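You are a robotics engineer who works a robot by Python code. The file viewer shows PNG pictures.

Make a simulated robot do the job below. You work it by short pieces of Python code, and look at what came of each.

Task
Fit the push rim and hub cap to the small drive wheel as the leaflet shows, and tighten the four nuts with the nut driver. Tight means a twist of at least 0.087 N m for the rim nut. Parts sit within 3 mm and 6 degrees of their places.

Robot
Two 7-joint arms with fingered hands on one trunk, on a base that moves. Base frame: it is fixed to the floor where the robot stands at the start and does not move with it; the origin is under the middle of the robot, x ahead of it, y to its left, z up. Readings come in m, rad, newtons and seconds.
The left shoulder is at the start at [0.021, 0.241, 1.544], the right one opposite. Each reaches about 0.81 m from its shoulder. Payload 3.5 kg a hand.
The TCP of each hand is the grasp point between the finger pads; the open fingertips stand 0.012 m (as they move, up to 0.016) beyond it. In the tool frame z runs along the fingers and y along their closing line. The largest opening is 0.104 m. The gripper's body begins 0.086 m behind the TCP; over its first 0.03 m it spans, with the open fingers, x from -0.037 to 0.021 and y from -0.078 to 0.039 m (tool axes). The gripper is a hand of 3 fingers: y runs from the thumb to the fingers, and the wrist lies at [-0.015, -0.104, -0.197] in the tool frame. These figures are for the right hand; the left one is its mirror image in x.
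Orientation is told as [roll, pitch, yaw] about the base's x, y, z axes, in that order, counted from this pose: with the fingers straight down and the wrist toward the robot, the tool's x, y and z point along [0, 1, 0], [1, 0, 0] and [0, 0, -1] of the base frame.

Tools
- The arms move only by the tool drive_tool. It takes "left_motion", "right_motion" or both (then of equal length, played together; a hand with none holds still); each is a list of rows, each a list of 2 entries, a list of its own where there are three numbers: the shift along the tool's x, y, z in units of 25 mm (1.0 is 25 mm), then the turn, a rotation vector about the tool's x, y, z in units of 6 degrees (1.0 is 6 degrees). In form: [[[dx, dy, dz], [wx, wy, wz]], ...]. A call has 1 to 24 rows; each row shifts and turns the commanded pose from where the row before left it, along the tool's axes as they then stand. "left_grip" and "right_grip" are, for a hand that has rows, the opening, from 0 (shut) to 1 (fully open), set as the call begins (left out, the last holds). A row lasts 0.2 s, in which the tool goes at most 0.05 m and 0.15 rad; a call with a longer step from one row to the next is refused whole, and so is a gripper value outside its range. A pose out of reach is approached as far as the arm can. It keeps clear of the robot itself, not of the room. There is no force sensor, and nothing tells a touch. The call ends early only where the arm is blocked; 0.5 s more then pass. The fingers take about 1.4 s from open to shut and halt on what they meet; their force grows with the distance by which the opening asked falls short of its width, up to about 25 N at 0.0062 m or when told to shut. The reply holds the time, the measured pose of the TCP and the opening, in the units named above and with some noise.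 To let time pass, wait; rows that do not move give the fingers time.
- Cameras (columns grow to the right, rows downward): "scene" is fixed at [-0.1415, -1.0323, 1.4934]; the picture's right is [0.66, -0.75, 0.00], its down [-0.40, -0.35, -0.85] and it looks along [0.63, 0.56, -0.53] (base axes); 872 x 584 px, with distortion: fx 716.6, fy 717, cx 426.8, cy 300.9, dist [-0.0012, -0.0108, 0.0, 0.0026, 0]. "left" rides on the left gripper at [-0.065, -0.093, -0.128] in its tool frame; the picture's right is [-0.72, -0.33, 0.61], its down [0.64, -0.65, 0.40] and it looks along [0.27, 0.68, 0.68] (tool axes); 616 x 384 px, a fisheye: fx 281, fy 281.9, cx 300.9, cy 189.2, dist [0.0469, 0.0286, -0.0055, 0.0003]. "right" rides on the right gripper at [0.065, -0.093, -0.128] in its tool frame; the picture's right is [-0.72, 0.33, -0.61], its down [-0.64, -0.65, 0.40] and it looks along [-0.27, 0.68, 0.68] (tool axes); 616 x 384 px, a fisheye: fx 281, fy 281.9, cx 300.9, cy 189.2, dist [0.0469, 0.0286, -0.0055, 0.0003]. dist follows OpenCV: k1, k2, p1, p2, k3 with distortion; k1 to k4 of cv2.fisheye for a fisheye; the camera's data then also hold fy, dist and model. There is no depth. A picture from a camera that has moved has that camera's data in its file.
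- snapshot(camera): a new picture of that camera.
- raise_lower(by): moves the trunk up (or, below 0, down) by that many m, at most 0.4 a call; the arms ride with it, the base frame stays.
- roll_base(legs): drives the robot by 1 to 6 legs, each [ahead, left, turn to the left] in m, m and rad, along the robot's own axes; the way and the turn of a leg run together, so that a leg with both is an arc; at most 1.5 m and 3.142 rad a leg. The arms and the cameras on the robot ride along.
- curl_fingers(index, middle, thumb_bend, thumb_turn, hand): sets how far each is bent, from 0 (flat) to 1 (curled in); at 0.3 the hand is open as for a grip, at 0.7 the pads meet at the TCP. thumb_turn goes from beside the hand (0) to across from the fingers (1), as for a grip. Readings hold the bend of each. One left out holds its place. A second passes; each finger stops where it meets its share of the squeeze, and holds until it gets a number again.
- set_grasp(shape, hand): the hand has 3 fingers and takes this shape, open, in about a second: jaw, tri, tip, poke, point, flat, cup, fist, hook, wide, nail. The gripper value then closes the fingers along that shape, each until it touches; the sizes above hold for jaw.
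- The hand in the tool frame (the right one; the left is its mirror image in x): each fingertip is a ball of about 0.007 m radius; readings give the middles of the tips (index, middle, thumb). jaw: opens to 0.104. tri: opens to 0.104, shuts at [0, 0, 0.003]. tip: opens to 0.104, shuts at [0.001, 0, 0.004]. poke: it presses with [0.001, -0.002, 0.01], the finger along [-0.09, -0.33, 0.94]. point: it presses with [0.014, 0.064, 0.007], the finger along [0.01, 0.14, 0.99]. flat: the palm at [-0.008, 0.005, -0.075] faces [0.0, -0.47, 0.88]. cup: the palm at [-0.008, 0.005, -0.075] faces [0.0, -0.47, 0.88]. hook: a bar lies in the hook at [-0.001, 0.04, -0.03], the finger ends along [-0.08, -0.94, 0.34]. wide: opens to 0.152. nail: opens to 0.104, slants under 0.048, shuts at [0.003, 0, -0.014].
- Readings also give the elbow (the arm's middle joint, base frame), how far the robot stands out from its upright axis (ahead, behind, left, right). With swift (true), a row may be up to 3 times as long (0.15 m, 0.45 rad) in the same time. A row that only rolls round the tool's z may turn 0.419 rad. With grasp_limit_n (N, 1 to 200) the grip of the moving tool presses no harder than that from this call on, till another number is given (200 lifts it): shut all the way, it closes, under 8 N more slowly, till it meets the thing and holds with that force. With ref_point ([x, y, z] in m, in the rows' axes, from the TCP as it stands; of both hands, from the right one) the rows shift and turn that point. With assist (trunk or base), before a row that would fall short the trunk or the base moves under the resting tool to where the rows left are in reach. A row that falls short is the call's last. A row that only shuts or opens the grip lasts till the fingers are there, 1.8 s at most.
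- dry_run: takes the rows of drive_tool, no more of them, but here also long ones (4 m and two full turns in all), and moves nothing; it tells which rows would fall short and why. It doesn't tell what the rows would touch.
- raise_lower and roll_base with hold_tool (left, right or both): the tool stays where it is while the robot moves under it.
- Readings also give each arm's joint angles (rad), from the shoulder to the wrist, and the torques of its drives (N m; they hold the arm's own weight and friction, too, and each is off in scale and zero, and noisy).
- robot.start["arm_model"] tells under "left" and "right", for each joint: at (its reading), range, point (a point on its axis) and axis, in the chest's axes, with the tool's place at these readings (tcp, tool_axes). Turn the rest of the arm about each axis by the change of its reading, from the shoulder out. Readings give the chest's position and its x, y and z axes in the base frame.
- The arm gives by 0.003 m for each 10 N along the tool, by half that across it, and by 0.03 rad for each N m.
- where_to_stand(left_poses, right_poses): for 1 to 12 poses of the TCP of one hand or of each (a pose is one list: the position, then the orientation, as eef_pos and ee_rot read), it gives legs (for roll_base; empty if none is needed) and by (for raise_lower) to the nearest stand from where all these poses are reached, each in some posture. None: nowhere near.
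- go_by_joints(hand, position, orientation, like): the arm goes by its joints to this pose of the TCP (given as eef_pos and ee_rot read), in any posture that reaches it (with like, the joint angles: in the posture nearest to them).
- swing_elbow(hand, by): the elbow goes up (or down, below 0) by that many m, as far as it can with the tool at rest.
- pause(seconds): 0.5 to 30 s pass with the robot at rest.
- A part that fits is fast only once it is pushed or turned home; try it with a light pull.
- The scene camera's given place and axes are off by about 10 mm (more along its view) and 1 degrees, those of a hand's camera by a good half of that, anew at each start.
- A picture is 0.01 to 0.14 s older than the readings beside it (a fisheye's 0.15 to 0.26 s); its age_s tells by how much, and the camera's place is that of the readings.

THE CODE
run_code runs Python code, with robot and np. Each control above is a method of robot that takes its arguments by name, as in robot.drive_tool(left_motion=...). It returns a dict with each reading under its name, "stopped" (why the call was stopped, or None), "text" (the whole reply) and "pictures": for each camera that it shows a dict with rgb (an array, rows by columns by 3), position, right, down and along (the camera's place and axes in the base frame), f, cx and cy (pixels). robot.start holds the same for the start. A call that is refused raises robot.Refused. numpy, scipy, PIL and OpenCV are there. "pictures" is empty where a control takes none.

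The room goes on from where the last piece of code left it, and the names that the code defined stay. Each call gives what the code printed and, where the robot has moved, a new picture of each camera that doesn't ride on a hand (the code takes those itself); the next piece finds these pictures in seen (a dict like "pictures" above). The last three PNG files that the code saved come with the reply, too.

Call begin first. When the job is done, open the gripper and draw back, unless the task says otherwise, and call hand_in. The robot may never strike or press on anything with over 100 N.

Request:
begin()

```text
The code runs in /workdir/runs/start0.
time_s: 0.0
left_eef_pos: [0.3411, -0.061, 1.1038]
left_ee_rot: [-0.001, -0.002, 0.0]
left_finger_gap: 0.1035
left_shape: jaw
left_bend: [0.3, 0.3, 0.3, 0.97]
left_fingertips: [[-0.0064, 0.0575, 0.0027], [0.0118, 0.0594, 0.0037], [0.0003, -0.0585, 0.0022]]
left_joint angles: [0.227, -0.07, -1.037, 1.669, -0.396, -1.508, 1.016]
left_joint torques: [6.07, -6.26, 1.07, 4.5, -0.5, 0.31, 0.02]
left_elbow: [0.1035, 0.1949, 1.2536]
right_eef_pos: [0.1335, -0.5778, 1.1214]
right_ee_rot: [-0.001, 0.002, -0.002]
right_finger_gap: 0.1035
right_shape: jaw
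right_bend: [0.3, 0.3, 0.3, 0.97]
right_fingertips: [[0.006, 0.0582, 0.0032], [-0.0108, 0.059, 0.0036], [0.0001, -0.0594, 0.002]]
right_joint angles: [-0.543, 0.293, 1.161, 1.745, 1.154, -1.361, -0.984]
right_joint torques: [-3.73, 10.71, 3.34, 5.51, 0.79, 0.26, 0.04]
right_elbow: [-0.1125, -0.3512, 1.2962]
trunk travel left (down, up): [-0.638, 0.116]
robot x, y, heading: [-0.0009, 0.0024, 0.001]
stands out: [0.417, 0.24, 0.3, 0.641]
chest position: [0.0017, 0.0012, 1.5428]
chest axes: [[1.0, 0.0, -0.0029], [0.0, 1.0, 0.0], [0.0029, 0.0, 1.0]]
at 0 s; pictures: scene
```

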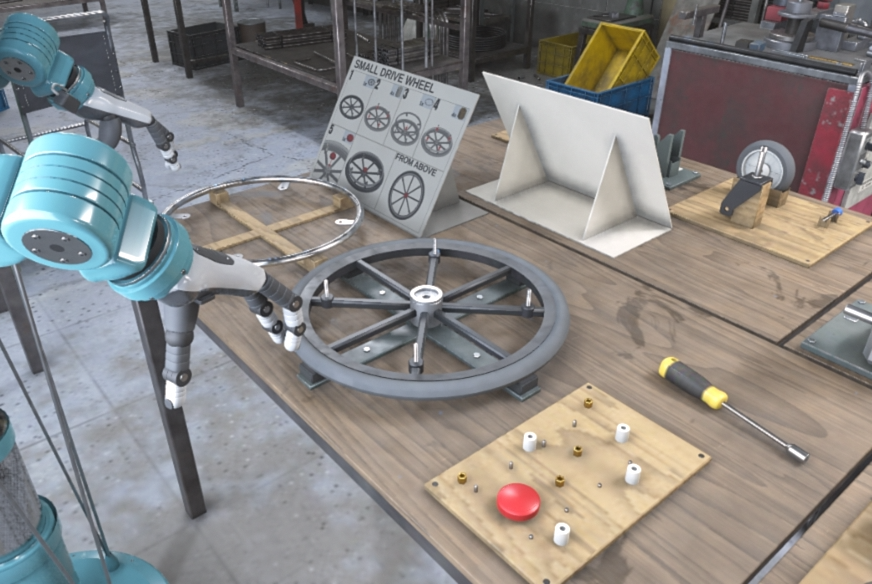

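```python
from PIL import Image
import cv2, json, os
def show(d,ind=0):
    for k,v in d.items():
        if isinstance(v,dict): print(' '*ind+k); show(v,ind+2)
        elif isinstance(v,np.ndarray) and v.ndim==3: print(' '*ind+k,v.shape)
        else: print(' '*ind+k,v)
show(robot.start)
for c in ['left','right']:
    r=robot.snapshot(camera=c)
    Image.fromarray(r['pictures'][c]['rgb']).save(c+'.png')
show(r)
s=robot.start['pictures']['scene']['rgb']
Image.fromarray(s[40:250,300:500]).resize((1000,1050),Image.LANCZOS).save('leaf.png')
print(os.listdir('.'))
```

```text
stopped None
text time_s: 0.0
left_eef_pos: [0.3411, -0.061, 1.1038]
left_ee_rot: [-0.001, -0.002, 0.0]
left_finger_gap: 0.1035
left_shape: jaw
left_bend: [0.3, 0.3, 0.3, 0.97]
left_fingertips: [[-0.0064, 0.0575, 0.0027], [0.0118, 0.0594, 0.0037], [0.0003, -0.0585, 0.0022]]
left_joint angles: [0.227, -0.07, -1.037, 1.669, -0.396, -1.508, 1.016]
left_joint torques: [6.07, -6.26, 1.07, 4.5, -0.5, 0.31, 0.02]
left_elbow: [0.1035, 0.1949, 1.2536]
right_eef_pos: [0.1335, -0.5778, 1.1214]
right_ee_rot: [-0.001, 0.002, -0.002]
right_finger_gap: 0.1035
right_shape: jaw
right_bend: [0.3, 0.3, 0.3, 0.97]
right_fingertips: [[0.006, 0.0582, 0.0032], [-0.0108, 0.059, 0.0036], [0.0001, -0.0594, 0.002]]
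right_joint angles: [-0.543, 0.293, 1.161, 1.745, 1.154, -1.361, -0.984]
right_joint torques: [-3.73, 10.71, 3.34, 5.51, 0.79, 0.26, 0.04]
right_elbow: [-0.1125, -0.3512, 1.2962]
trunk travel left (down, up): [-0.638, 0.116]
robot x, y, heading: [-0.0009, 0.0024, 0.001]
stands out: [0.417, 0.24, 0.3, 0.641]
chest position: [0.0017, 0.0012, 1.5428]
chest axes: [[1.0, 0.0, -0.0029], [0.0, 1.0, 0.0], [0.0029, 0.0, 1.0]]
time_s 0.0
left_eef_pos [0.3411, -0.061, 1.1038]
left_ee_rot [-0.001, -0.002, 0.0]
left_finger_gap 0.1035
left_shape jaw
left_bend [0.3, 0.3, 0.3, 0.97]
left_fingertips [[-0.0064, 0.0575, 0.0027], [0.0118, 0.0594, 0.0037], [0.0003, -0.0585, 0.0022]]
left_joint angles [0.227, -0.07, -1.037, 1.669, -0.396, -1.508, 1.016]
left_joint torques [6.07, -6.26, 1.07, 4.5, -0.5, 0.31, 0.02]
left_elbow [0.1035, 0.1949, 1.2536]
right_eef_pos [0.1335, -0.5778, 1.1214]
right_ee_rot [-0.001, 0.002, -0.002]
right_finger_gap 0.1035
right_shape jaw
right_bend [0.3, 0.3, 0.3, 0.97]
right_fingertips [[0.006, 0.0582, 0.0032], [-0.0108, 0.059, 0.0036], [0.0001, -0.0594, 0.002]]
right_joint angles [-0.543, 0.293, 1.161, 1.745, 1.154, -1.361, -0.984]
right_joint torques [-3.73, 10.71, 3.34, 5.51, 0.79, 0.26, 0.04]
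right_elbow [-0.1125, -0.3512, 1.2962]
trunk travel left (down, up) [-0.638, 0.116]
robot x, y, heading [-0.0009, 0.0024, 0.001]
stands out [0.417, 0.24, 0.3, 0.641]
chest position [0.0017, 0.0012, 1.5428]
chest axes [[1.0, 0.0, -0.0029], [0.0, 1.0, 0.0], [0.0029, 0.0, 1.0]]
pictures
  scene
    position [-0.1415 -1.0323  1.4934]
    right [ 0.6627 -0.7489  0.    ]
    down [-0.3984 -0.3525 -0.8468]
    along [ 0.6342  0.5611 -0.5319]
    f 716.6
    cx 426.8
    cy 300.9
    fy 717.0
    dist [-0.0012 -0.0108  0.      0.0026  0.    ]
    model radial
    age_s 0.095
    rgb (584, 872, 3)
  right
    position [ 0.04   -0.5111  1.2492]
    right [ 0.3264 -0.7186  0.6142]
    down [-0.6521 -0.6415 -0.4041]
    along [ 0.6843 -0.2686 -0.6779]
    f 281.0
    cx 300.9
    cy 189.2
    fy 281.9
    dist [ 0.0469  0.0286 -0.0055  0.0003]
    model fisheye
    age_s 0.175
    rgb (384, 616, 3)
  left
    position [ 0.251  -0.1249  1.2327]
    right [-0.3255 -0.7202 -0.6127]
    down [-0.6538  0.6395 -0.4044]
    along [ 0.6831  0.269  -0.679 ]
    f 281.0
    cx 300.9
    cy 189.2
    fy 281.9
    dist [ 0.0469  0.0286 -0.0055  0.0003]
    model fisheye
    age_s 0.206
    rgb (384, 616, 3)
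arm_model
  left
    at [0.22654, -0.06946, -1.0376, 1.66906, -0.39602, -1.50727, 1.01578]
    range [[-1.15192, 2.96706], [-0.40143, 2.56563], [-2.56563, 2.56563], [0.03491, 2.51327], [-2.86234, 2.86234], [-2.00713, 2.00713], [-3.00197, 3.00197]]
    point [[0.02, 0.1735, 0.0], [0.02, 0.2405, 0.0], [0.0403, 0.2342, -0.088], [0.1014, 0.1949, -0.2882], [0.15, 0.1149, -0.2917], [0.2366, -0.0456, -0.2412], [0.2698, -0.0456, -0.285]]
    axis [[0.0, -1.0, 0.0], [0.9744, 0.0, 0.2247], [-0.2241, 0.0694, 0.9721], [-0.8471, -0.5071, -0.1591], [-0.4576, 0.8481, -0.267], [-0.6773, -0.527, -0.5134], [-0.604, -0.0001, 0.797]]
    slides [False, False, False, False, False, False, False]
    tcp [0.3416, -0.0607, -0.4381]
    tool_axes [[-0.0001, 1.0, 0.0001], [1.0, 0.0001, 0.0028], [0.0028, 0.0001, -1.0]]
  right
    at [-0.54262, 0.29252, 1.16012, 1.74446, 1.15366, -1.36171, -0.98454]
    range [[-1.15192, 2.96706], [-0.40143, 2.56563], [-2.56563, 2.56563], [0.03491, 2.51327], [-2.86234, 2.86234], [-2.00713, 2.00713], [-3.00197, 3.00197]]
    point [[0.02, -0.1735, 0.0], [0.02, -0.2405, 0.0], [-0.0247, -0.2666, -0.0742], [-0.1154, -0.3527, -0.2467], [-0.0774, -0.4378, -0.2554], [0.028, -0.5921, -0.2248], [0.0612, -0.5921, -0.2686]]
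    axis [[0.0, -1.0, 0.0], [-0.8563, 0.0, 0.5164], [-0.4945, -0.2884, -0.82], [-0.7257, -0.3823, 0.5721], [0.5567, -0.8148, 0.1617], [-0.6636, -0.5533, -0.5034], [0.6044, 0.0, -0.7967]]
    slides [False, False, False, False, False, False, False]
    tcp [0.133, -0.577, -0.4217]
    tool_axes [[0.0, 1.0, 0.0], [1.0, 0.0, 0.0032], [0.0032, 0.0, -1.0]]
stopped None
text taken
taken 
pictures
  right
    position [ 0.04   -0.5111  1.2492]
    right [ 0.3264 -0.7186  0.6142]
    down [-0.6521 -0.6415 -0.4041]
    along [ 0.6843 -0.2686 -0.6779]
    f 281.0
    cx 300.9
    cy 189.2
    fy 281.9
    dist [ 0.0469  0.0286 -0.0055  0.0003]
    model fisheye
    age_s 0.175
    rgb (384, 616, 3)
['now.json', '.link', 'leaf.png', '.new', '.mark', '.shown', 'printed.txt', 'left.png', 'pics', 'right.png']
at 0 s; pictures: left.png, right.png, leaf.png
```

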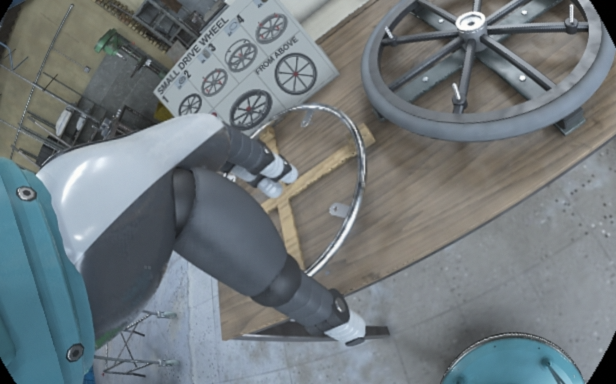

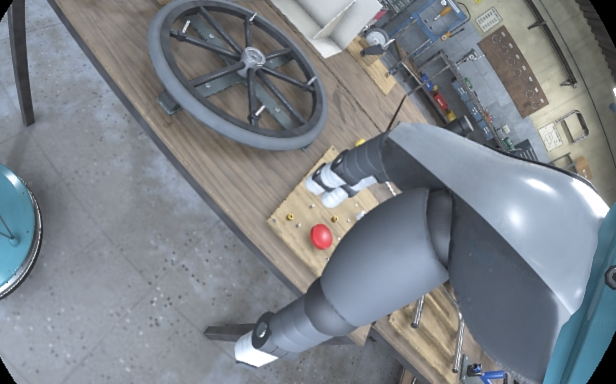

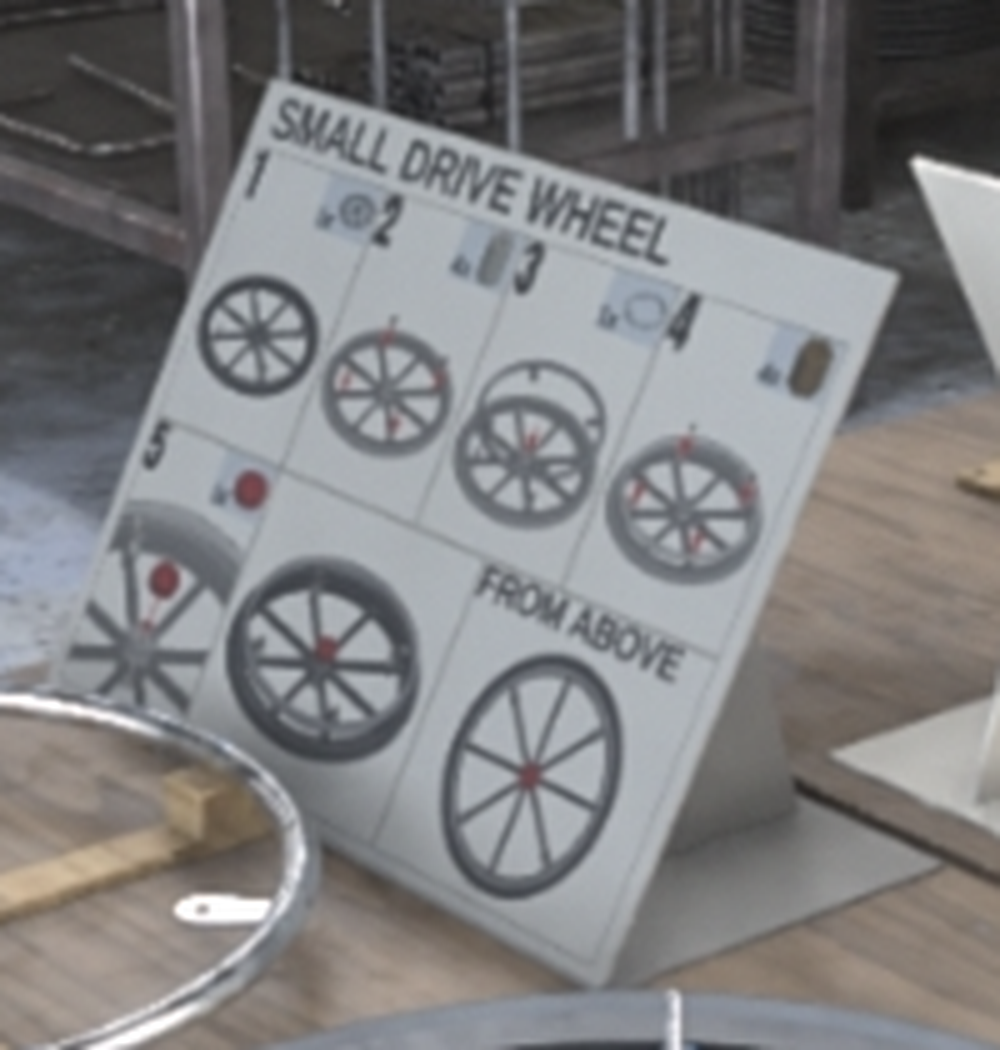

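```python
lib = r'''
import numpy as np, cv2, pickle
from PIL import Image, ImageDraw
from scipy.spatial.transform import Rotation as Rot
from scipy.optimize import least_squares
np.set_printoptions(precision=4,suppress=True,linewidth=160)
R0=np.array([[0,1,0],[1,0,0],[0,0,-1.]]).T
def rpy2R(e): return Rot.from_euler('xyz',e).as_matrix()@R0
def R2rpy(R): return Rot.from_matrix(R@R0.T).as_euler('xyz')
def Rz(a): return Rot.from_euler('z',a,degrees=True).as_matrix()
def Ry(a): return Rot.from_euler('y',a,degrees=True).as_matrix()
def Rx(a): return Rot.from_euler('x',a,degrees=True).as_matrix()
def A(*x): return np.array(x,float)
def unit(v): v=np.array(v,float); return v/np.linalg.norm(v)
def Kof(p): return np.array([[p['f'],0,p['cx']],[0,p['fy'],p['cy']],[0,0,1.]])
def camR(p):
    M=np.array([p['right'],p['down'],p['along']],float).T
    u,s,vt=np.linalg.svd(M); return u@vt
def ray_c(p,uv):
    uv=np.array(uv,float).reshape(-1,2)
    if p['model']=='fisheye':
        x=(uv[:,0]-p['cx'])/p['f']; y=(uv[:,1]-p['cy'])/p['fy']; td=np.hypot(x,y)+1e-12; k=p['dist']; t=td.copy()
        for i in range(20):
            f=t*(1+k[0]*t**2+k[1]*t**4+k[2]*t**6+k[3]*t**8)-td
            t=t-f/(1+3*k[0]*t**2+5*k[1]*t**4+7*k[2]*t**6+9*k[3]*t**8)
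        return np.c_[x/td*np.sin(t),y/td*np.sin(t),np.cos(t)]
    n=cv2.undistortPoints(uv.reshape(-1,1,2),Kof(p),np.array(p['dist'],float)).reshape(-1,2)
    d=np.c_[n,np.ones(len(n))]; return d/np.linalg.norm(d,axis=1)[:,None]
def proj_c(p,X):
    X=np.array(X,float).reshape(-1,3)
    if p['model']=='fisheye':
        r=np.hypot(X[:,0],X[:,1])+1e-12; t=np.arctan2(r,X[:,2]); k=p['dist']
        td=t*(1+k[0]*t**2+k[1]*t**4+k[2]*t**6+k[3]*t**8)
        return np.c_[p['f']*td*X[:,0]/r+p['cx'],p['fy']*td*X[:,1]/r+p['cy']]
    x=X[:,0]/X[:,2]; y=X[:,1]/X[:,2]; k1,k2,p1,p2,k3=p['dist']; r2=x*x+y*y; g=1+k1*r2+k2*r2**2+k3*r2**3
    return np.c_[p['f']*(x*g+2*p1*x*y+p2*(r2+2*x*x))+p['cx'],p['fy']*(y*g+p1*(r2+2*y*y)+2*p2*x*y)+p['cy']]
def cpose(p):
    return np.array(p['position'],float),camR(p)
def ray(p,uv):
    c,R=cpose(p); return c,ray_c(p,uv)@R.T
def proj(p,X):
    c,R=cpose(p); return proj_c(p,(np.array(X,float).reshape(-1,3)-c)@R)
def onz(p,uv,z):
    c,d=ray(p,uv); return np.squeeze(c+d*((z-c[2])/d[:,2])[:,None])
def tri(*obs):
    M=np.zeros((3,3));b=np.zeros(3)
    for p,uv in obs:
        c,d=ray(p,uv); d=d[0]; Q=np.eye(3)-np.outer(d,d); M+=Q; b+=Q@c
    X=np.linalg.solve(M,b)
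    return X,np.array([np.linalg.norm(proj(p,X)[0]-uv) for p,uv in obs]).round(1)
def crop(p,box,s,name=None,pts=None,grid=20):
    rgb=p['rgb'] if isinstance(p,dict) else p
    x0,y0,x1,y1=[int(round(b)) for b in box]
    im=Image.fromarray(rgb).crop((x0,y0,x1,y1)).resize((int((x1-x0)*s),int((y1-y0)*s)),Image.BICUBIC)
    d=ImageDraw.Draw(im)
    if grid:
        for x in range((x0//grid+1)*grid,x1,grid):
            X=(x-x0+.5)*s; d.line([X,0,X,6],fill=(255,255,0)); d.text((X-8,7),str(x),fill=(255,255,0))
        for y in range((y0//grid+1)*grid,y1,grid):
            Y=(y-y0+.5)*s; d.line([0,Y,6,Y],fill=(255,255,0)); d.text((8,Y-5),str(y),fill=(255,255,0))
    if pts is not None:
        for u,v in np.array(pts).reshape(-1,2):
            X=(u-x0+.5)*s;Y=(v-y0+.5)*s; d.ellipse([X-1.5,Y-1.5,X+1.5,Y+1.5],fill=(0,255,0))
    if name: im.save(name)
    return im
def virt(p,target,fov=40,size=800,up=(0,0,1)):
    """pinhole view from p's place toward target; returns picture dict"""
    c,R=cpose(p); z=unit(np.array(target)-c); x=unit(np.cross(z,up)); y=np.cross(z,x)
    w,h=(size,size) if np.isscalar(size) else size
    f=w/2/np.tan(np.radians(fov/2))
    U,V=np.meshgrid(np.arange(w),np.arange(h))
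    D=((U-(w-1)/2)/f)[...,None]*x+((V-(h-1)/2)/f)[...,None]*y+z
    m=proj_c(p,D.reshape(-1,3)@R).reshape(h,w,2).astype(np.float32)
    rgb=cv2.remap(p['rgb'],m[...,0],m[...,1],cv2.INTER_CUBIC)
    return dict(position=c,right=x,down=y,along=z,f=f,fy=f,cx=(w-1)/2,cy=(h-1)/2,dist=[0,0,0,0,0],model='radial',rgb=rgb)
def hcat(ims,name=None,cols=None):
    ims=[Image.fromarray(i) if isinstance(i,np.ndarray) else i for i in ims]
    cols=cols or len(ims); w=max(i.width for i in ims); h=max(i.height for i in ims)
    o=Image.new('RGB',(w*cols,h*((len(ims)+cols-1)//cols)))
    for k,i in enumerate(ims): o.paste(i,((k%cols)*w,(k//cols)*h))
    if name: o.save(name)
    return o
'''
open('lib.py','w').write(lib); exec(lib)
S0=robot.start['pictures']['scene']; L0=robot.start['pictures']['left']; Rr0=robot.start['pictures']['right']
crop(S0,(410,340,830,584),3,'a.png'); crop(S0,(280,220,590,410),4,'b.png'); crop(S0,(150,160,380,290),5,'c.png')
print('hub',tri((S0,(426,294)),(L0,(470,21)),(Rr0,(253,57))))
print('cap',tri((S0,(518,500)),(Rr0,(321,236))))
print('corner',tri((S0,(425,486)),(Rr0,(268,221))))
print('corner',tri((S0,(589,383)),(Rr0,(333,146))))
print('tab',tri((S0,(343,222)),(L0,(306,120))))
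```

```text
hub (array([ 0.5825, -0.4011,  0.9152]), array([8.6, 7.9, 1.7]))
cap (array([ 0.3508, -0.7358,  0.8787]), array([3.7, 2.2]))
corner (array([ 0.3095, -0.6343,  0.8641]), array([5. , 3.3]))
corner (array([ 0.5932, -0.683 ,  0.8758]), array([4.6, 2.6]))
tab (array([ 0.7056, -0.0723,  0.8944]), array([8.3, 8. ]))
at 0 s; pictures: a.png, b.png, c.png
```

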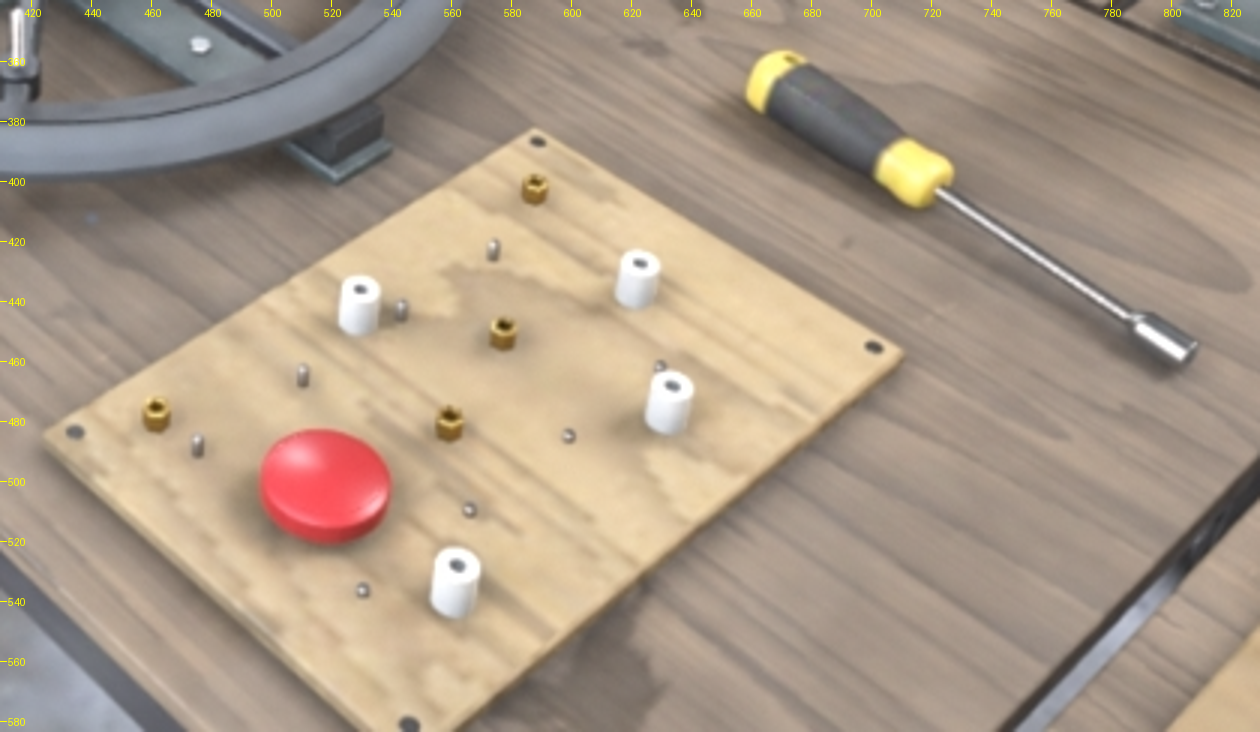

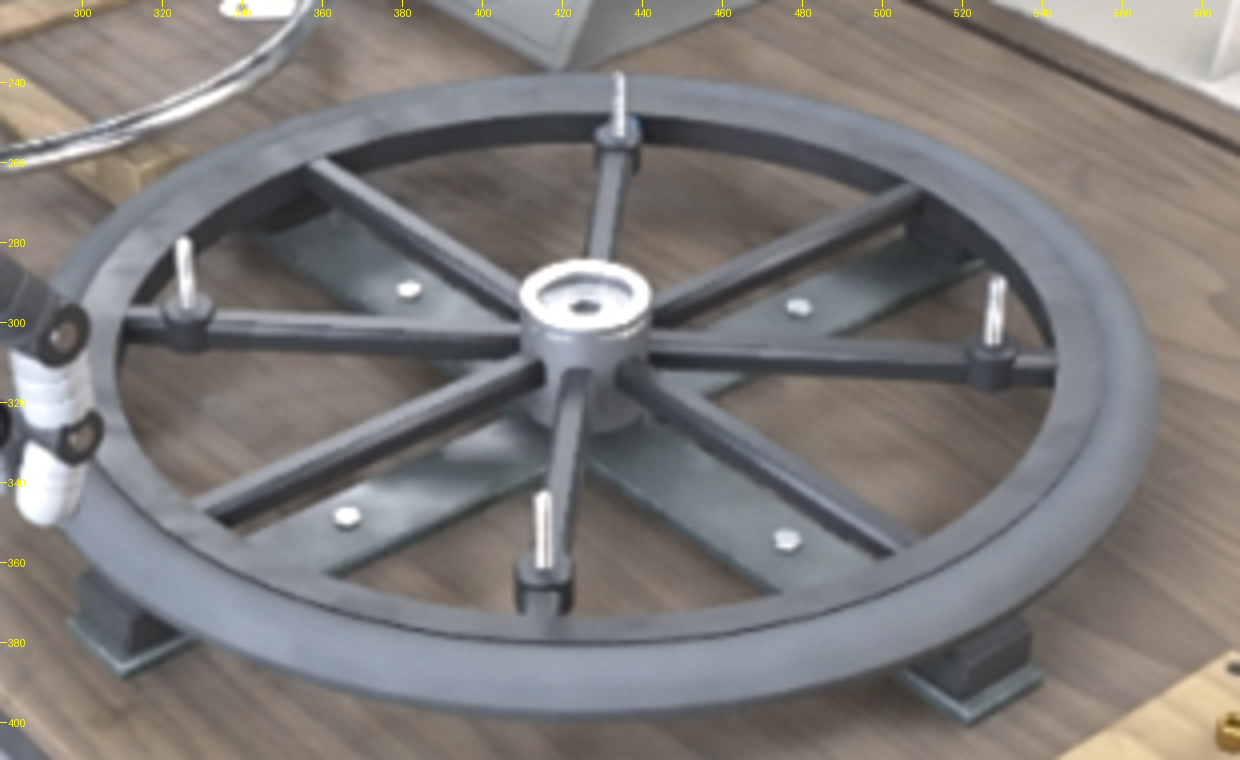

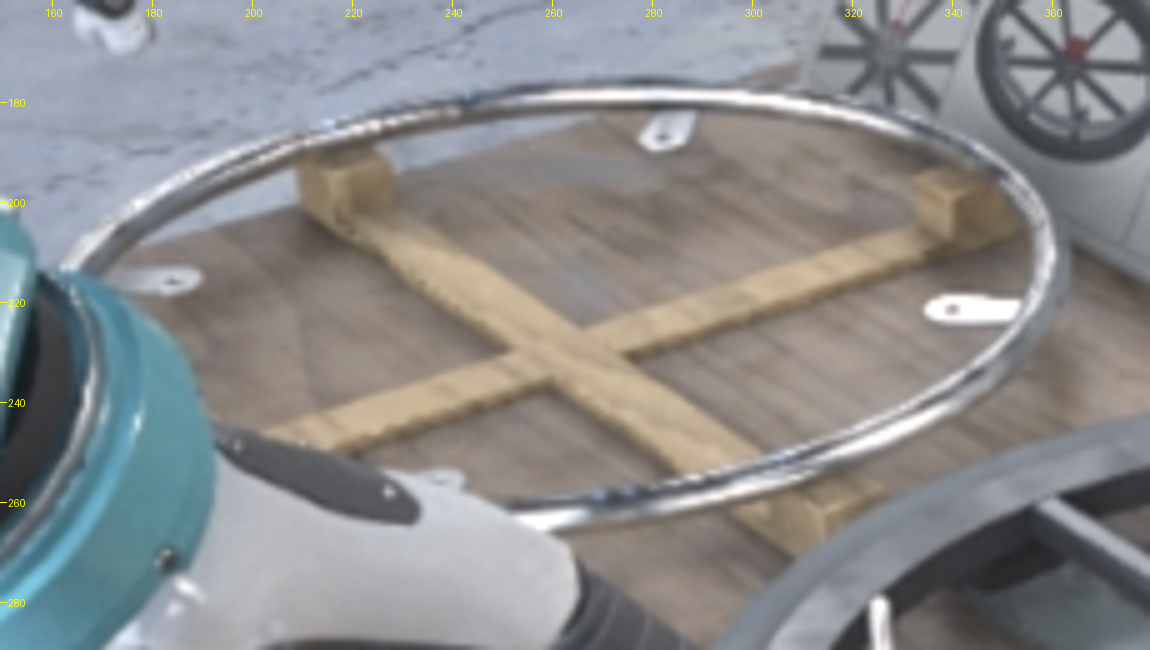

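```python
lib2 = r'''
ST=dict(robot.start)
LOG=[]
def upd(r):
    global ST
    if 'right_eef_pos' in r:
        ST=dict(r); LOG.append({k:v for k,v in r.items() if k not in('pictures','text')})
    if r.get('stopped'): print('STOPPED:',r['stopped'])
    return r
def pose(h): return np.array(ST[h+'_eef_pos'],float),rpy2R(ST[h+'_ee_rot'])
def mkrows(p0,Ra,way,step=0.03,astep=0.12):
    rows=[];p=p0.copy();R=Ra.copy()
    for p1,R1 in way:
        p1=np.array(p1,float)
        rv=Rot.from_matrix(R.T@R1).as_rotvec(); dp=p1-p
        n=max(1,int(np.ceil(max(np.linalg.norm(dp)/step,np.linalg.norm(rv)/astep)-1e-6)))
        for i in range(n):
            rows.append([list(map(float,R.T@dp/n/0.025)),list(map(float,rv/n/np.radians(6)))])
            R=R@Rot.from_rotvec(rv/n).as_matrix()
        p=p1
    return rows
Z=[[0,0,0],[0,0,0]]
def drive(h,rows,grip=None,**kw):
    r=None
    for i in range(0,len(rows),24):
        a={h+'_motion':rows[i:i+24]}
        if grip is not None and i==0: a[h+'_grip']=float(grip)
        r=upd(robot.drive_tool(**a,**kw))
        if r.get('stopped'): break
    return r
def move(h,p=None,R=None,step=0.03,astep=0.12,grip=None,quiet=False,**kw):
    p0,Ra=pose(h); p=p0 if p is None else np.array(p,float); R=Ra if R is None else R
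    r=drive(h,mkrows(p0,Ra,[(p,R)],step,astep),grip,**kw)
    p1,R1=pose(h)
    if not quiet: print(h,'at',p1,'err mm',((p1-p)*1e3).round(1),'deg',np.degrees(Rot.from_matrix(R1@R.T).as_rotvec()).round(2),'gap',ST[h+'_finger_gap'])
    return r
def rel(h,d,step=0.03,grip=None,quiet=False,**kw):
    p0,Ra=pose(h)
    r=drive(h,mkrows(p0,Ra,[(p0+np.array(d,float),Ra)],step),grip,**kw)
    if not quiet: print(h,'at',pose(h)[0],'moved mm',((pose(h)[0]-p0)*1e3).round(1),'gap',ST[h+'_finger_gap'])
    return r
def dry(h,way):
    p0,Ra=pose(h); rows=mkrows(p0,Ra,way,0.1,0.4)
    if len(rows)>24: rows=mkrows(p0,Ra,way,9,9)
    r=robot.dry_run(**{h+'_motion':rows}); print(r['text']); return r
PICS=[]
def snap(c,name=None):
    r=robot.snapshot(camera=c); p=dict(r['pictures'][c]); p['cam']=c; p['st']={k:v for k,v in ST.items() if k not in('pictures','text')}
    p['id']=len(PICS); PICS.append(p)
    if name: Image.fromarray(p['rgb']).save(name)
    return p
def joints(h): print(h,'q',ST[h+'_joint angles'],'tq',ST[h+'_joint torques'],'elbow',ST[h+'_elbow'],'chest',ST['chest position'],'base',ST['robot x, y, heading'])
'''
open('lib2.py','w').write(lib2); exec(lib2)
for n,uv,z in [('leaf bl',(420,237),.862),('leaf tl',(355,56),1.1),('rim',(264,230),.87),('drv0',(663,367),.877),('drv1',(805,457),.87),('edge',(480,583),.862),('edge',(300,420),.862),('stand2',(612,257),.862),('stand2',(467,190),.862)]:
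    print(n,onz(S0,uv,z))
print(tri((S0,(355,56)),(L0,(153,92))),tri((S0,(479,95)),(L0,(269,-10))),tri((S0,(420,237)),(L0,(339,72))))
dry('left',[((0.45,-0.0,1.15),Ry(-20)@R0)])
```

```text
leaf bl [ 0.7761 -0.2028  0.862 ]
leaf tl [1.0003 0.196  1.1   ]
rim [0.5858 0.0341 0.87  ]
drv0 [ 0.6826 -0.7469  0.877 ]
drv1 [ 0.6388 -0.9537  0.87  ]
edge [ 0.2427 -0.7643  0.862 ]
edge [ 0.2813 -0.436   0.862 ]
stand2 [ 0.9493 -0.5201  0.862 ]
stand2 [ 1.0125 -0.129   0.862 ]
(array([0.9573, 0.1522, 1.1239]), array([4.6, 3.7])) (array([ 0.934 , -0.2115,  1.0966]), array([3.7, 3. ])) (array([ 0.7931, -0.1943,  0.8689]), array([7.9, 6.8]))
every row is in reach
left fingertips at the last pose, as now bent (base frame): [[0.506, -0.006, 1.167], [0.507, 0.011, 1.167], [0.395, 0.0, 1.129]]
at 0 s; pictures: scene
```

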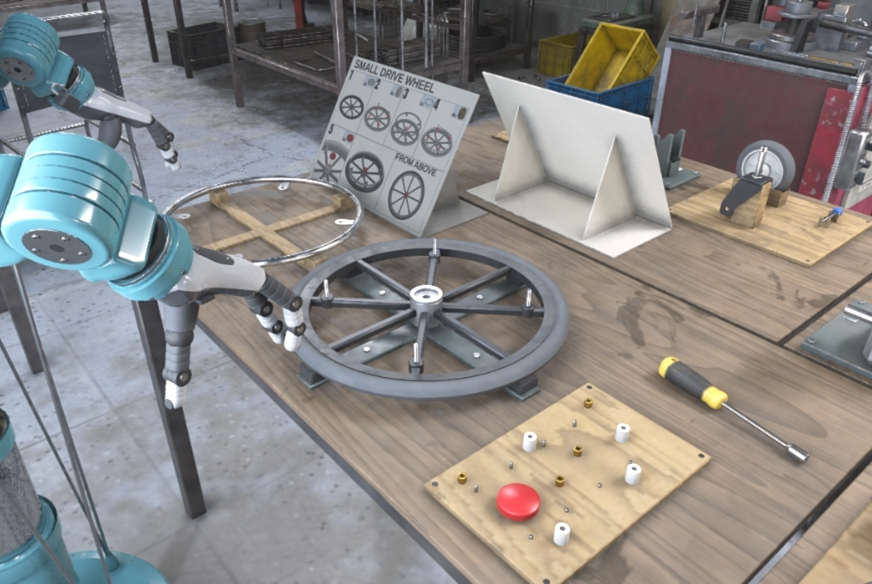

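```python
dry('left',[((0.62,0.12,1.10),R0)])
move('left',(0.62,0.12,1.10),R0)
joints('left')
p=snap('left','left.png')
v=virt(p,(0.86,-0.02,0.99),fov=70,size=(1300,1100)); Image.fromarray(v['rgb']).save('a.png')
```

```text
every row is in reach
left fingertips at the last pose, as now bent (base frame): [[0.678, 0.115, 1.097], [0.679, 0.132, 1.096], [0.561, 0.121, 1.098]]
left at [0.6166 0.1181 1.1007] err mm [-3.4 -1.9  0.7] deg [-0.17  0.17 -0.06] gap 0.1035
left q [0.84, 0.04, -0.71, 0.74, 0.206, -0.871, 0.564] tq [14.33, -2.0, 2.27, 3.89, -0.31, 0.57, 0.06] elbow [0.2571, 0.2326, 1.356] chest [0.0021, 0.0011, 1.5432] base [-0.0009, 0.0024, 0.001]
at 3 s; pictures: scene, left.png, a.png
```

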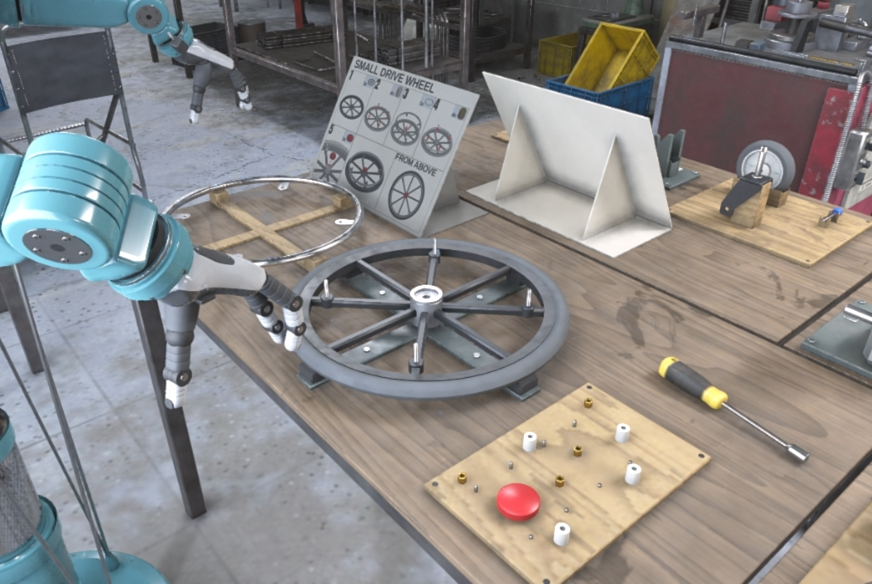

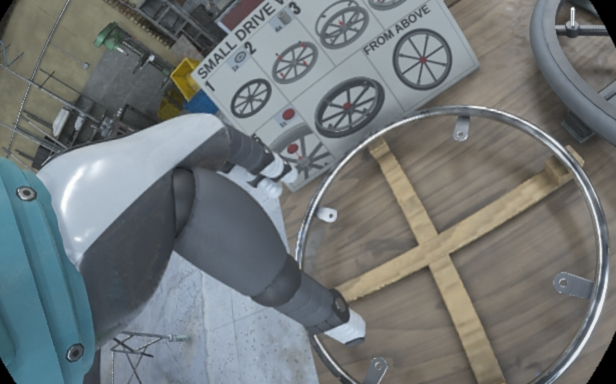

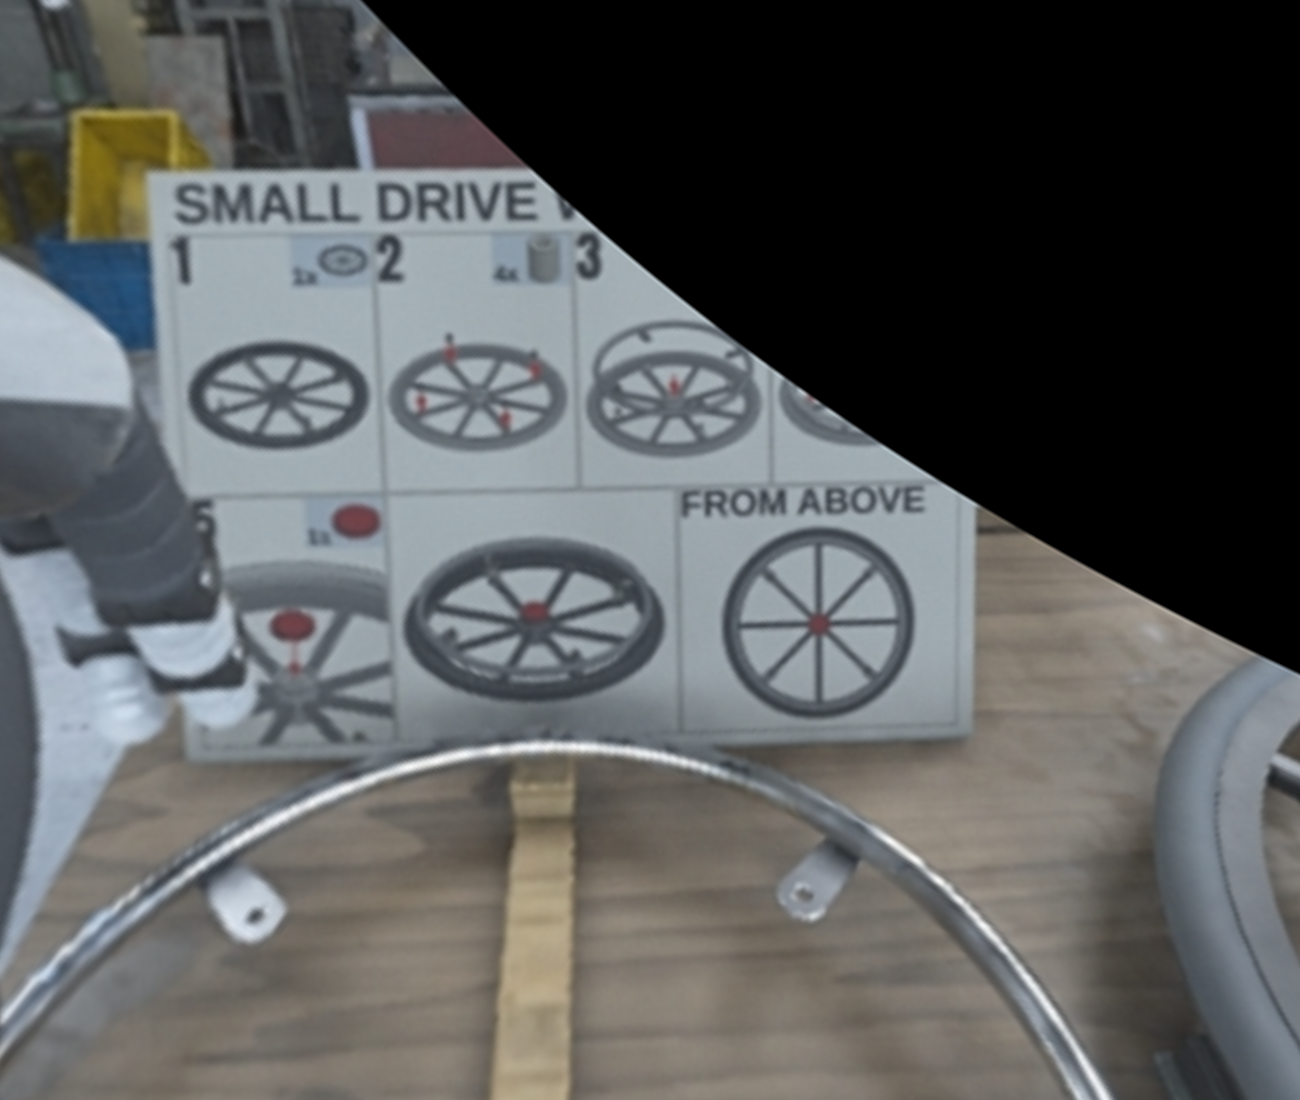

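```python
R=Rz(-20)@Ry(-25)@R0
dry('left',[((0.68,0.03,1.11),R)])
move('left',(0.68,0.03,1.11),R)
joints('left')
p=snap('left','left.png')
v=virt(p,(0.86,-0.02,0.99),fov=70,size=(1300,1100)); Image.fromarray(v['rgb']).save('a.png')
```

```text
left hand would fall short: row 2 (row 2: the arm is stretched; short by 0.028 m and 0.14 rad; the last pose is in reach with the trunk moved by -0.15 m; with assist the robot looks for a place from which the rows are in reach)
left fingertips at the last pose, as now bent (base frame): [[0.732, 0.008, 1.131], [0.739, 0.024, 1.131], [0.634, 0.051, 1.083]]
left at [0.6668 0.0556 1.1068] err mm [-13.2  25.6  -3.2] deg [1.42 6.54 5.21] gap 0.1038
left q [0.986, -0.155, -0.782, 0.202, 0.349, -0.195, 0.305] tq [14.47, -2.8, 0.93, 3.35, -0.04, 0.75, 0.02] elbow [0.2775, 0.1723, 1.3949] chest [0.001, 0.0001, 1.5424] base [-0.0009, 0.0024, 0.001]
at 4 s; pictures: scene, left.png, a.png
```

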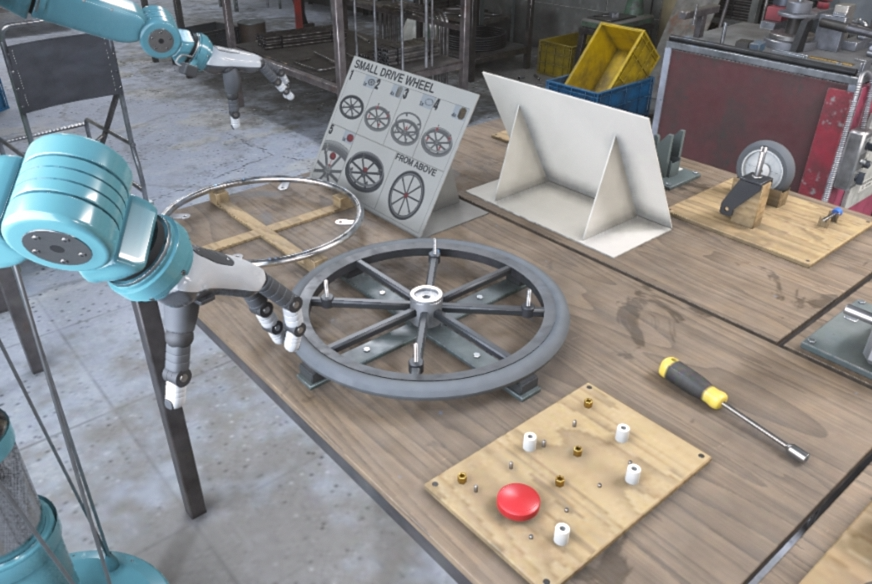

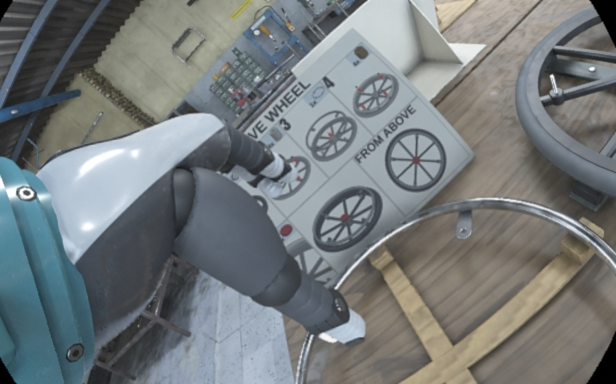

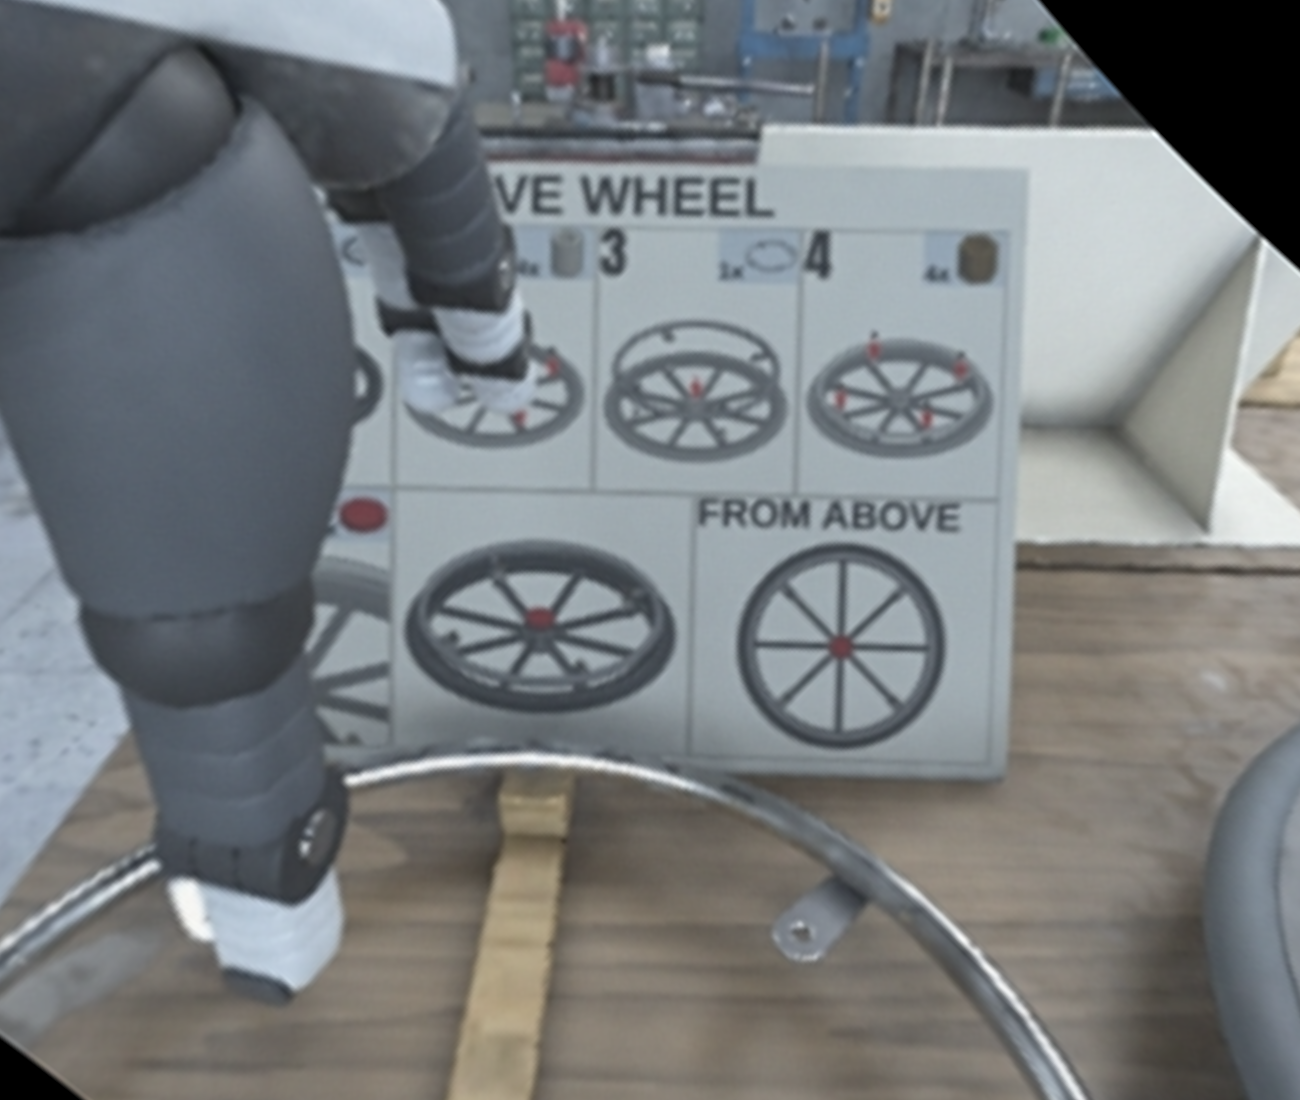

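```python
print(onz(L0,[(222,340),(400,270),(600,150)],0.862))
print(onz(Rr0,[(30,20),(130,130),(250,255),(350,340)],0.862))
move('left',(0.50,0.10,1.08),R0)
a=snap('left')
move('left',(0.45,-0.05,1.06),Rz(-30)@R0)
b=snap('left')
joints('left')
hcat([a['rgb'],b['rgb']],'a.png')
print(robot.where_to_stand(right_poses=[[0.6,-0.68,0.88,0,0,0],[0.33,-0.64,0.88,0,0,0],[0.7,-0.5,0.95,0,0,0],[0.45,-0.3,0.95,0,0,0],[0.7,-0.3,0.95,0,0,0]]))
```

```text
[[ 0.4522  0.3206  0.862 ]
 [ 0.3811 -0.0552  0.862 ]
 [ 0.3253 -0.3593  0.862 ]]
[[ 0.2955 -0.068   0.862 ]
 [ 0.277  -0.3653  0.862 ]
 [ 0.2437 -0.6369  0.862 ]
 [ 0.2167 -0.8914  0.862 ]]
left at [0.499  0.0999 1.0809] err mm [-1.  -0.1  0.9] deg [-0.06  0.06  0.  ] gap 0.1038
left at [ 0.4521 -0.0512  1.0588] err mm [ 2.1 -1.2 -1.2] deg [ 0.1  -0.52 -0.08] gap 0.1038
left q [0.614, 0.077, -1.138, 1.253, 0.227, -0.927, 0.599] tq [10.0, -3.44, 3.71, 4.09, -0.13, 0.56, 0.04] elbow [0.2033, 0.2389, 1.3001] chest [0.001, 0.0009, 1.5432] base [-0.0009, 0.0024, 0.001]
{'stopped': None, 'text': 'legs: [[0.15, -0.225, 0.0]]\nby: -0.2', 'legs': [[0.15, -0.225, 0.0]], 'by': -0.2, 'pictures': {}}
at 8 s; pictures: scene, a.png
```

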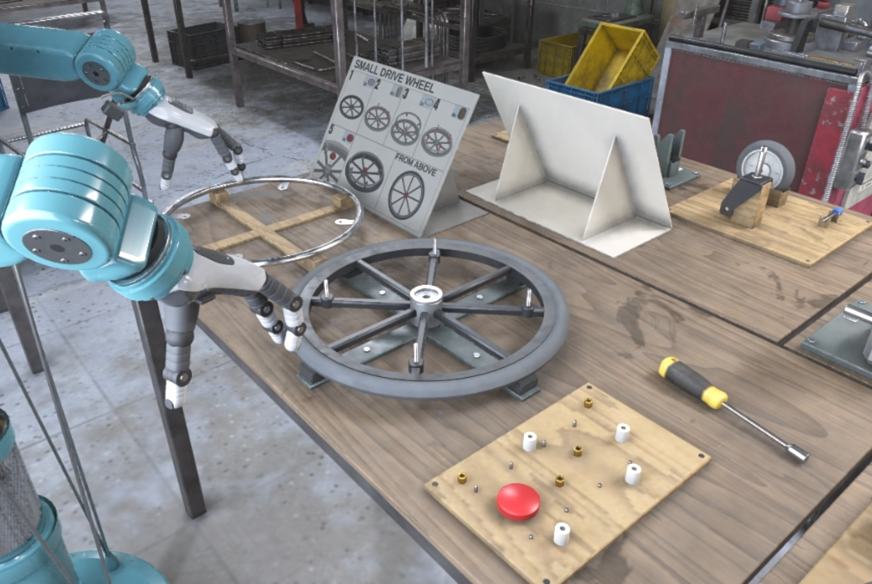

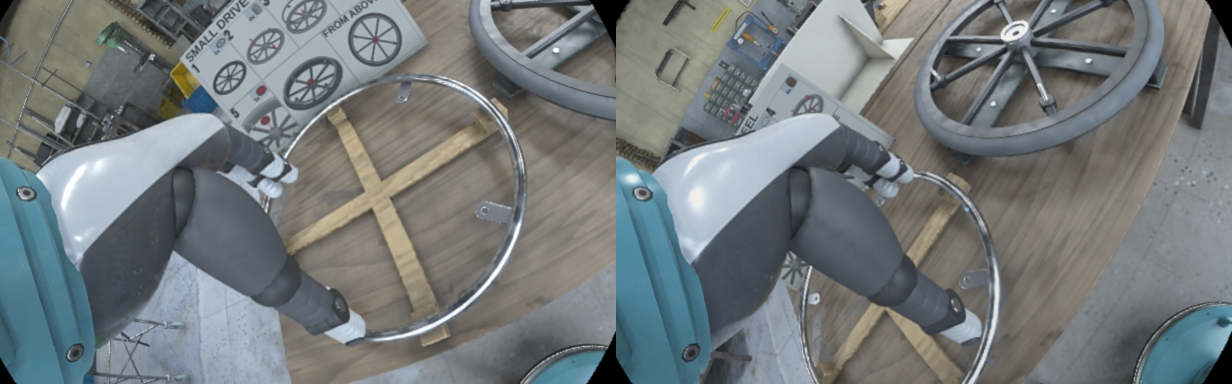

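```python
move('left',(0.38,0.18,1.2),R0)
move('right',(0.36,-0.28,1.2),R0)
r=upd(robot.roll_base(legs=[[0.0,-0.36,0.0]]))
print(r['text'])
a=snap('left');b=snap('right')
hcat([a['rgb'],b['rgb']],'a.png')
```

```text
left at [0.3801 0.1821 1.2008] err mm [0.1 2.1 0.8] deg [-0.11  0.4  -0.29] gap 0.1038
right at [ 0.3593 -0.2808  1.2002] err mm [-0.7 -0.8  0.2] deg [-0.06  0.11 -0.11] gap 0.1035
time_s: 16.2
left_eef_pos: [0.3792, -0.1745, 1.2002]
left_ee_rot: [-0.001, 0.007, -0.003]
left_finger_gap: 0.1038
left_shape: jaw
left_bend: [0.3, 0.3, 0.3, 0.97]
left_fingertips: [[-0.0064, 0.0575, 0.0027], [0.0118, 0.0594, 0.0037], [0.0003, -0.0585, 0.0022]]
left_joint angles: [0.372, 0.717, -0.778, 2.274, 0.271, -1.553, 0.976]
left_joint torques: [7.3, 2.74, 4.12, 3.02, -0.54, 0.24, 0.01]
left_elbow: [0.1278, 0.0666, 1.3272]
right_eef_pos: [0.3587, -0.6379, 1.2014]
right_ee_rot: [-0.001, 0.002, 0.0]
right_finger_gap: 0.1035
right_shape: jaw
right_bend: [0.3, 0.3, 0.3, 0.97]
right_fingertips: [[0.006, 0.0582, 0.0032], [-0.0108, 0.059, 0.0036], [0.0001, -0.0594, 0.002]]
right_joint angles: [-0.103, 0.223, 0.11, 2.337, 0.239, -1.588, 0.077]
right_joint torques: [4.98, 3.82, 1.02, 6.16, 0.19, 0.53, 0.02]
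right_elbow: [0.0191, -0.6681, 1.2496]
trunk travel left (down, up): [-0.638, 0.116]
robot x, y, heading: [0.0007, -0.3561, 0.005]
stands out: [0.455, 0.24, 0.497, 0.368]
chest position: [0.0013, -0.3575, 1.5432]
chest axes: [[1.0, 0.0013, -0.0029], [-0.0013, 1.0, 0.0008], [0.0029, -0.0008, 1.0]]
at 16 s; pictures: scene, a.png
```

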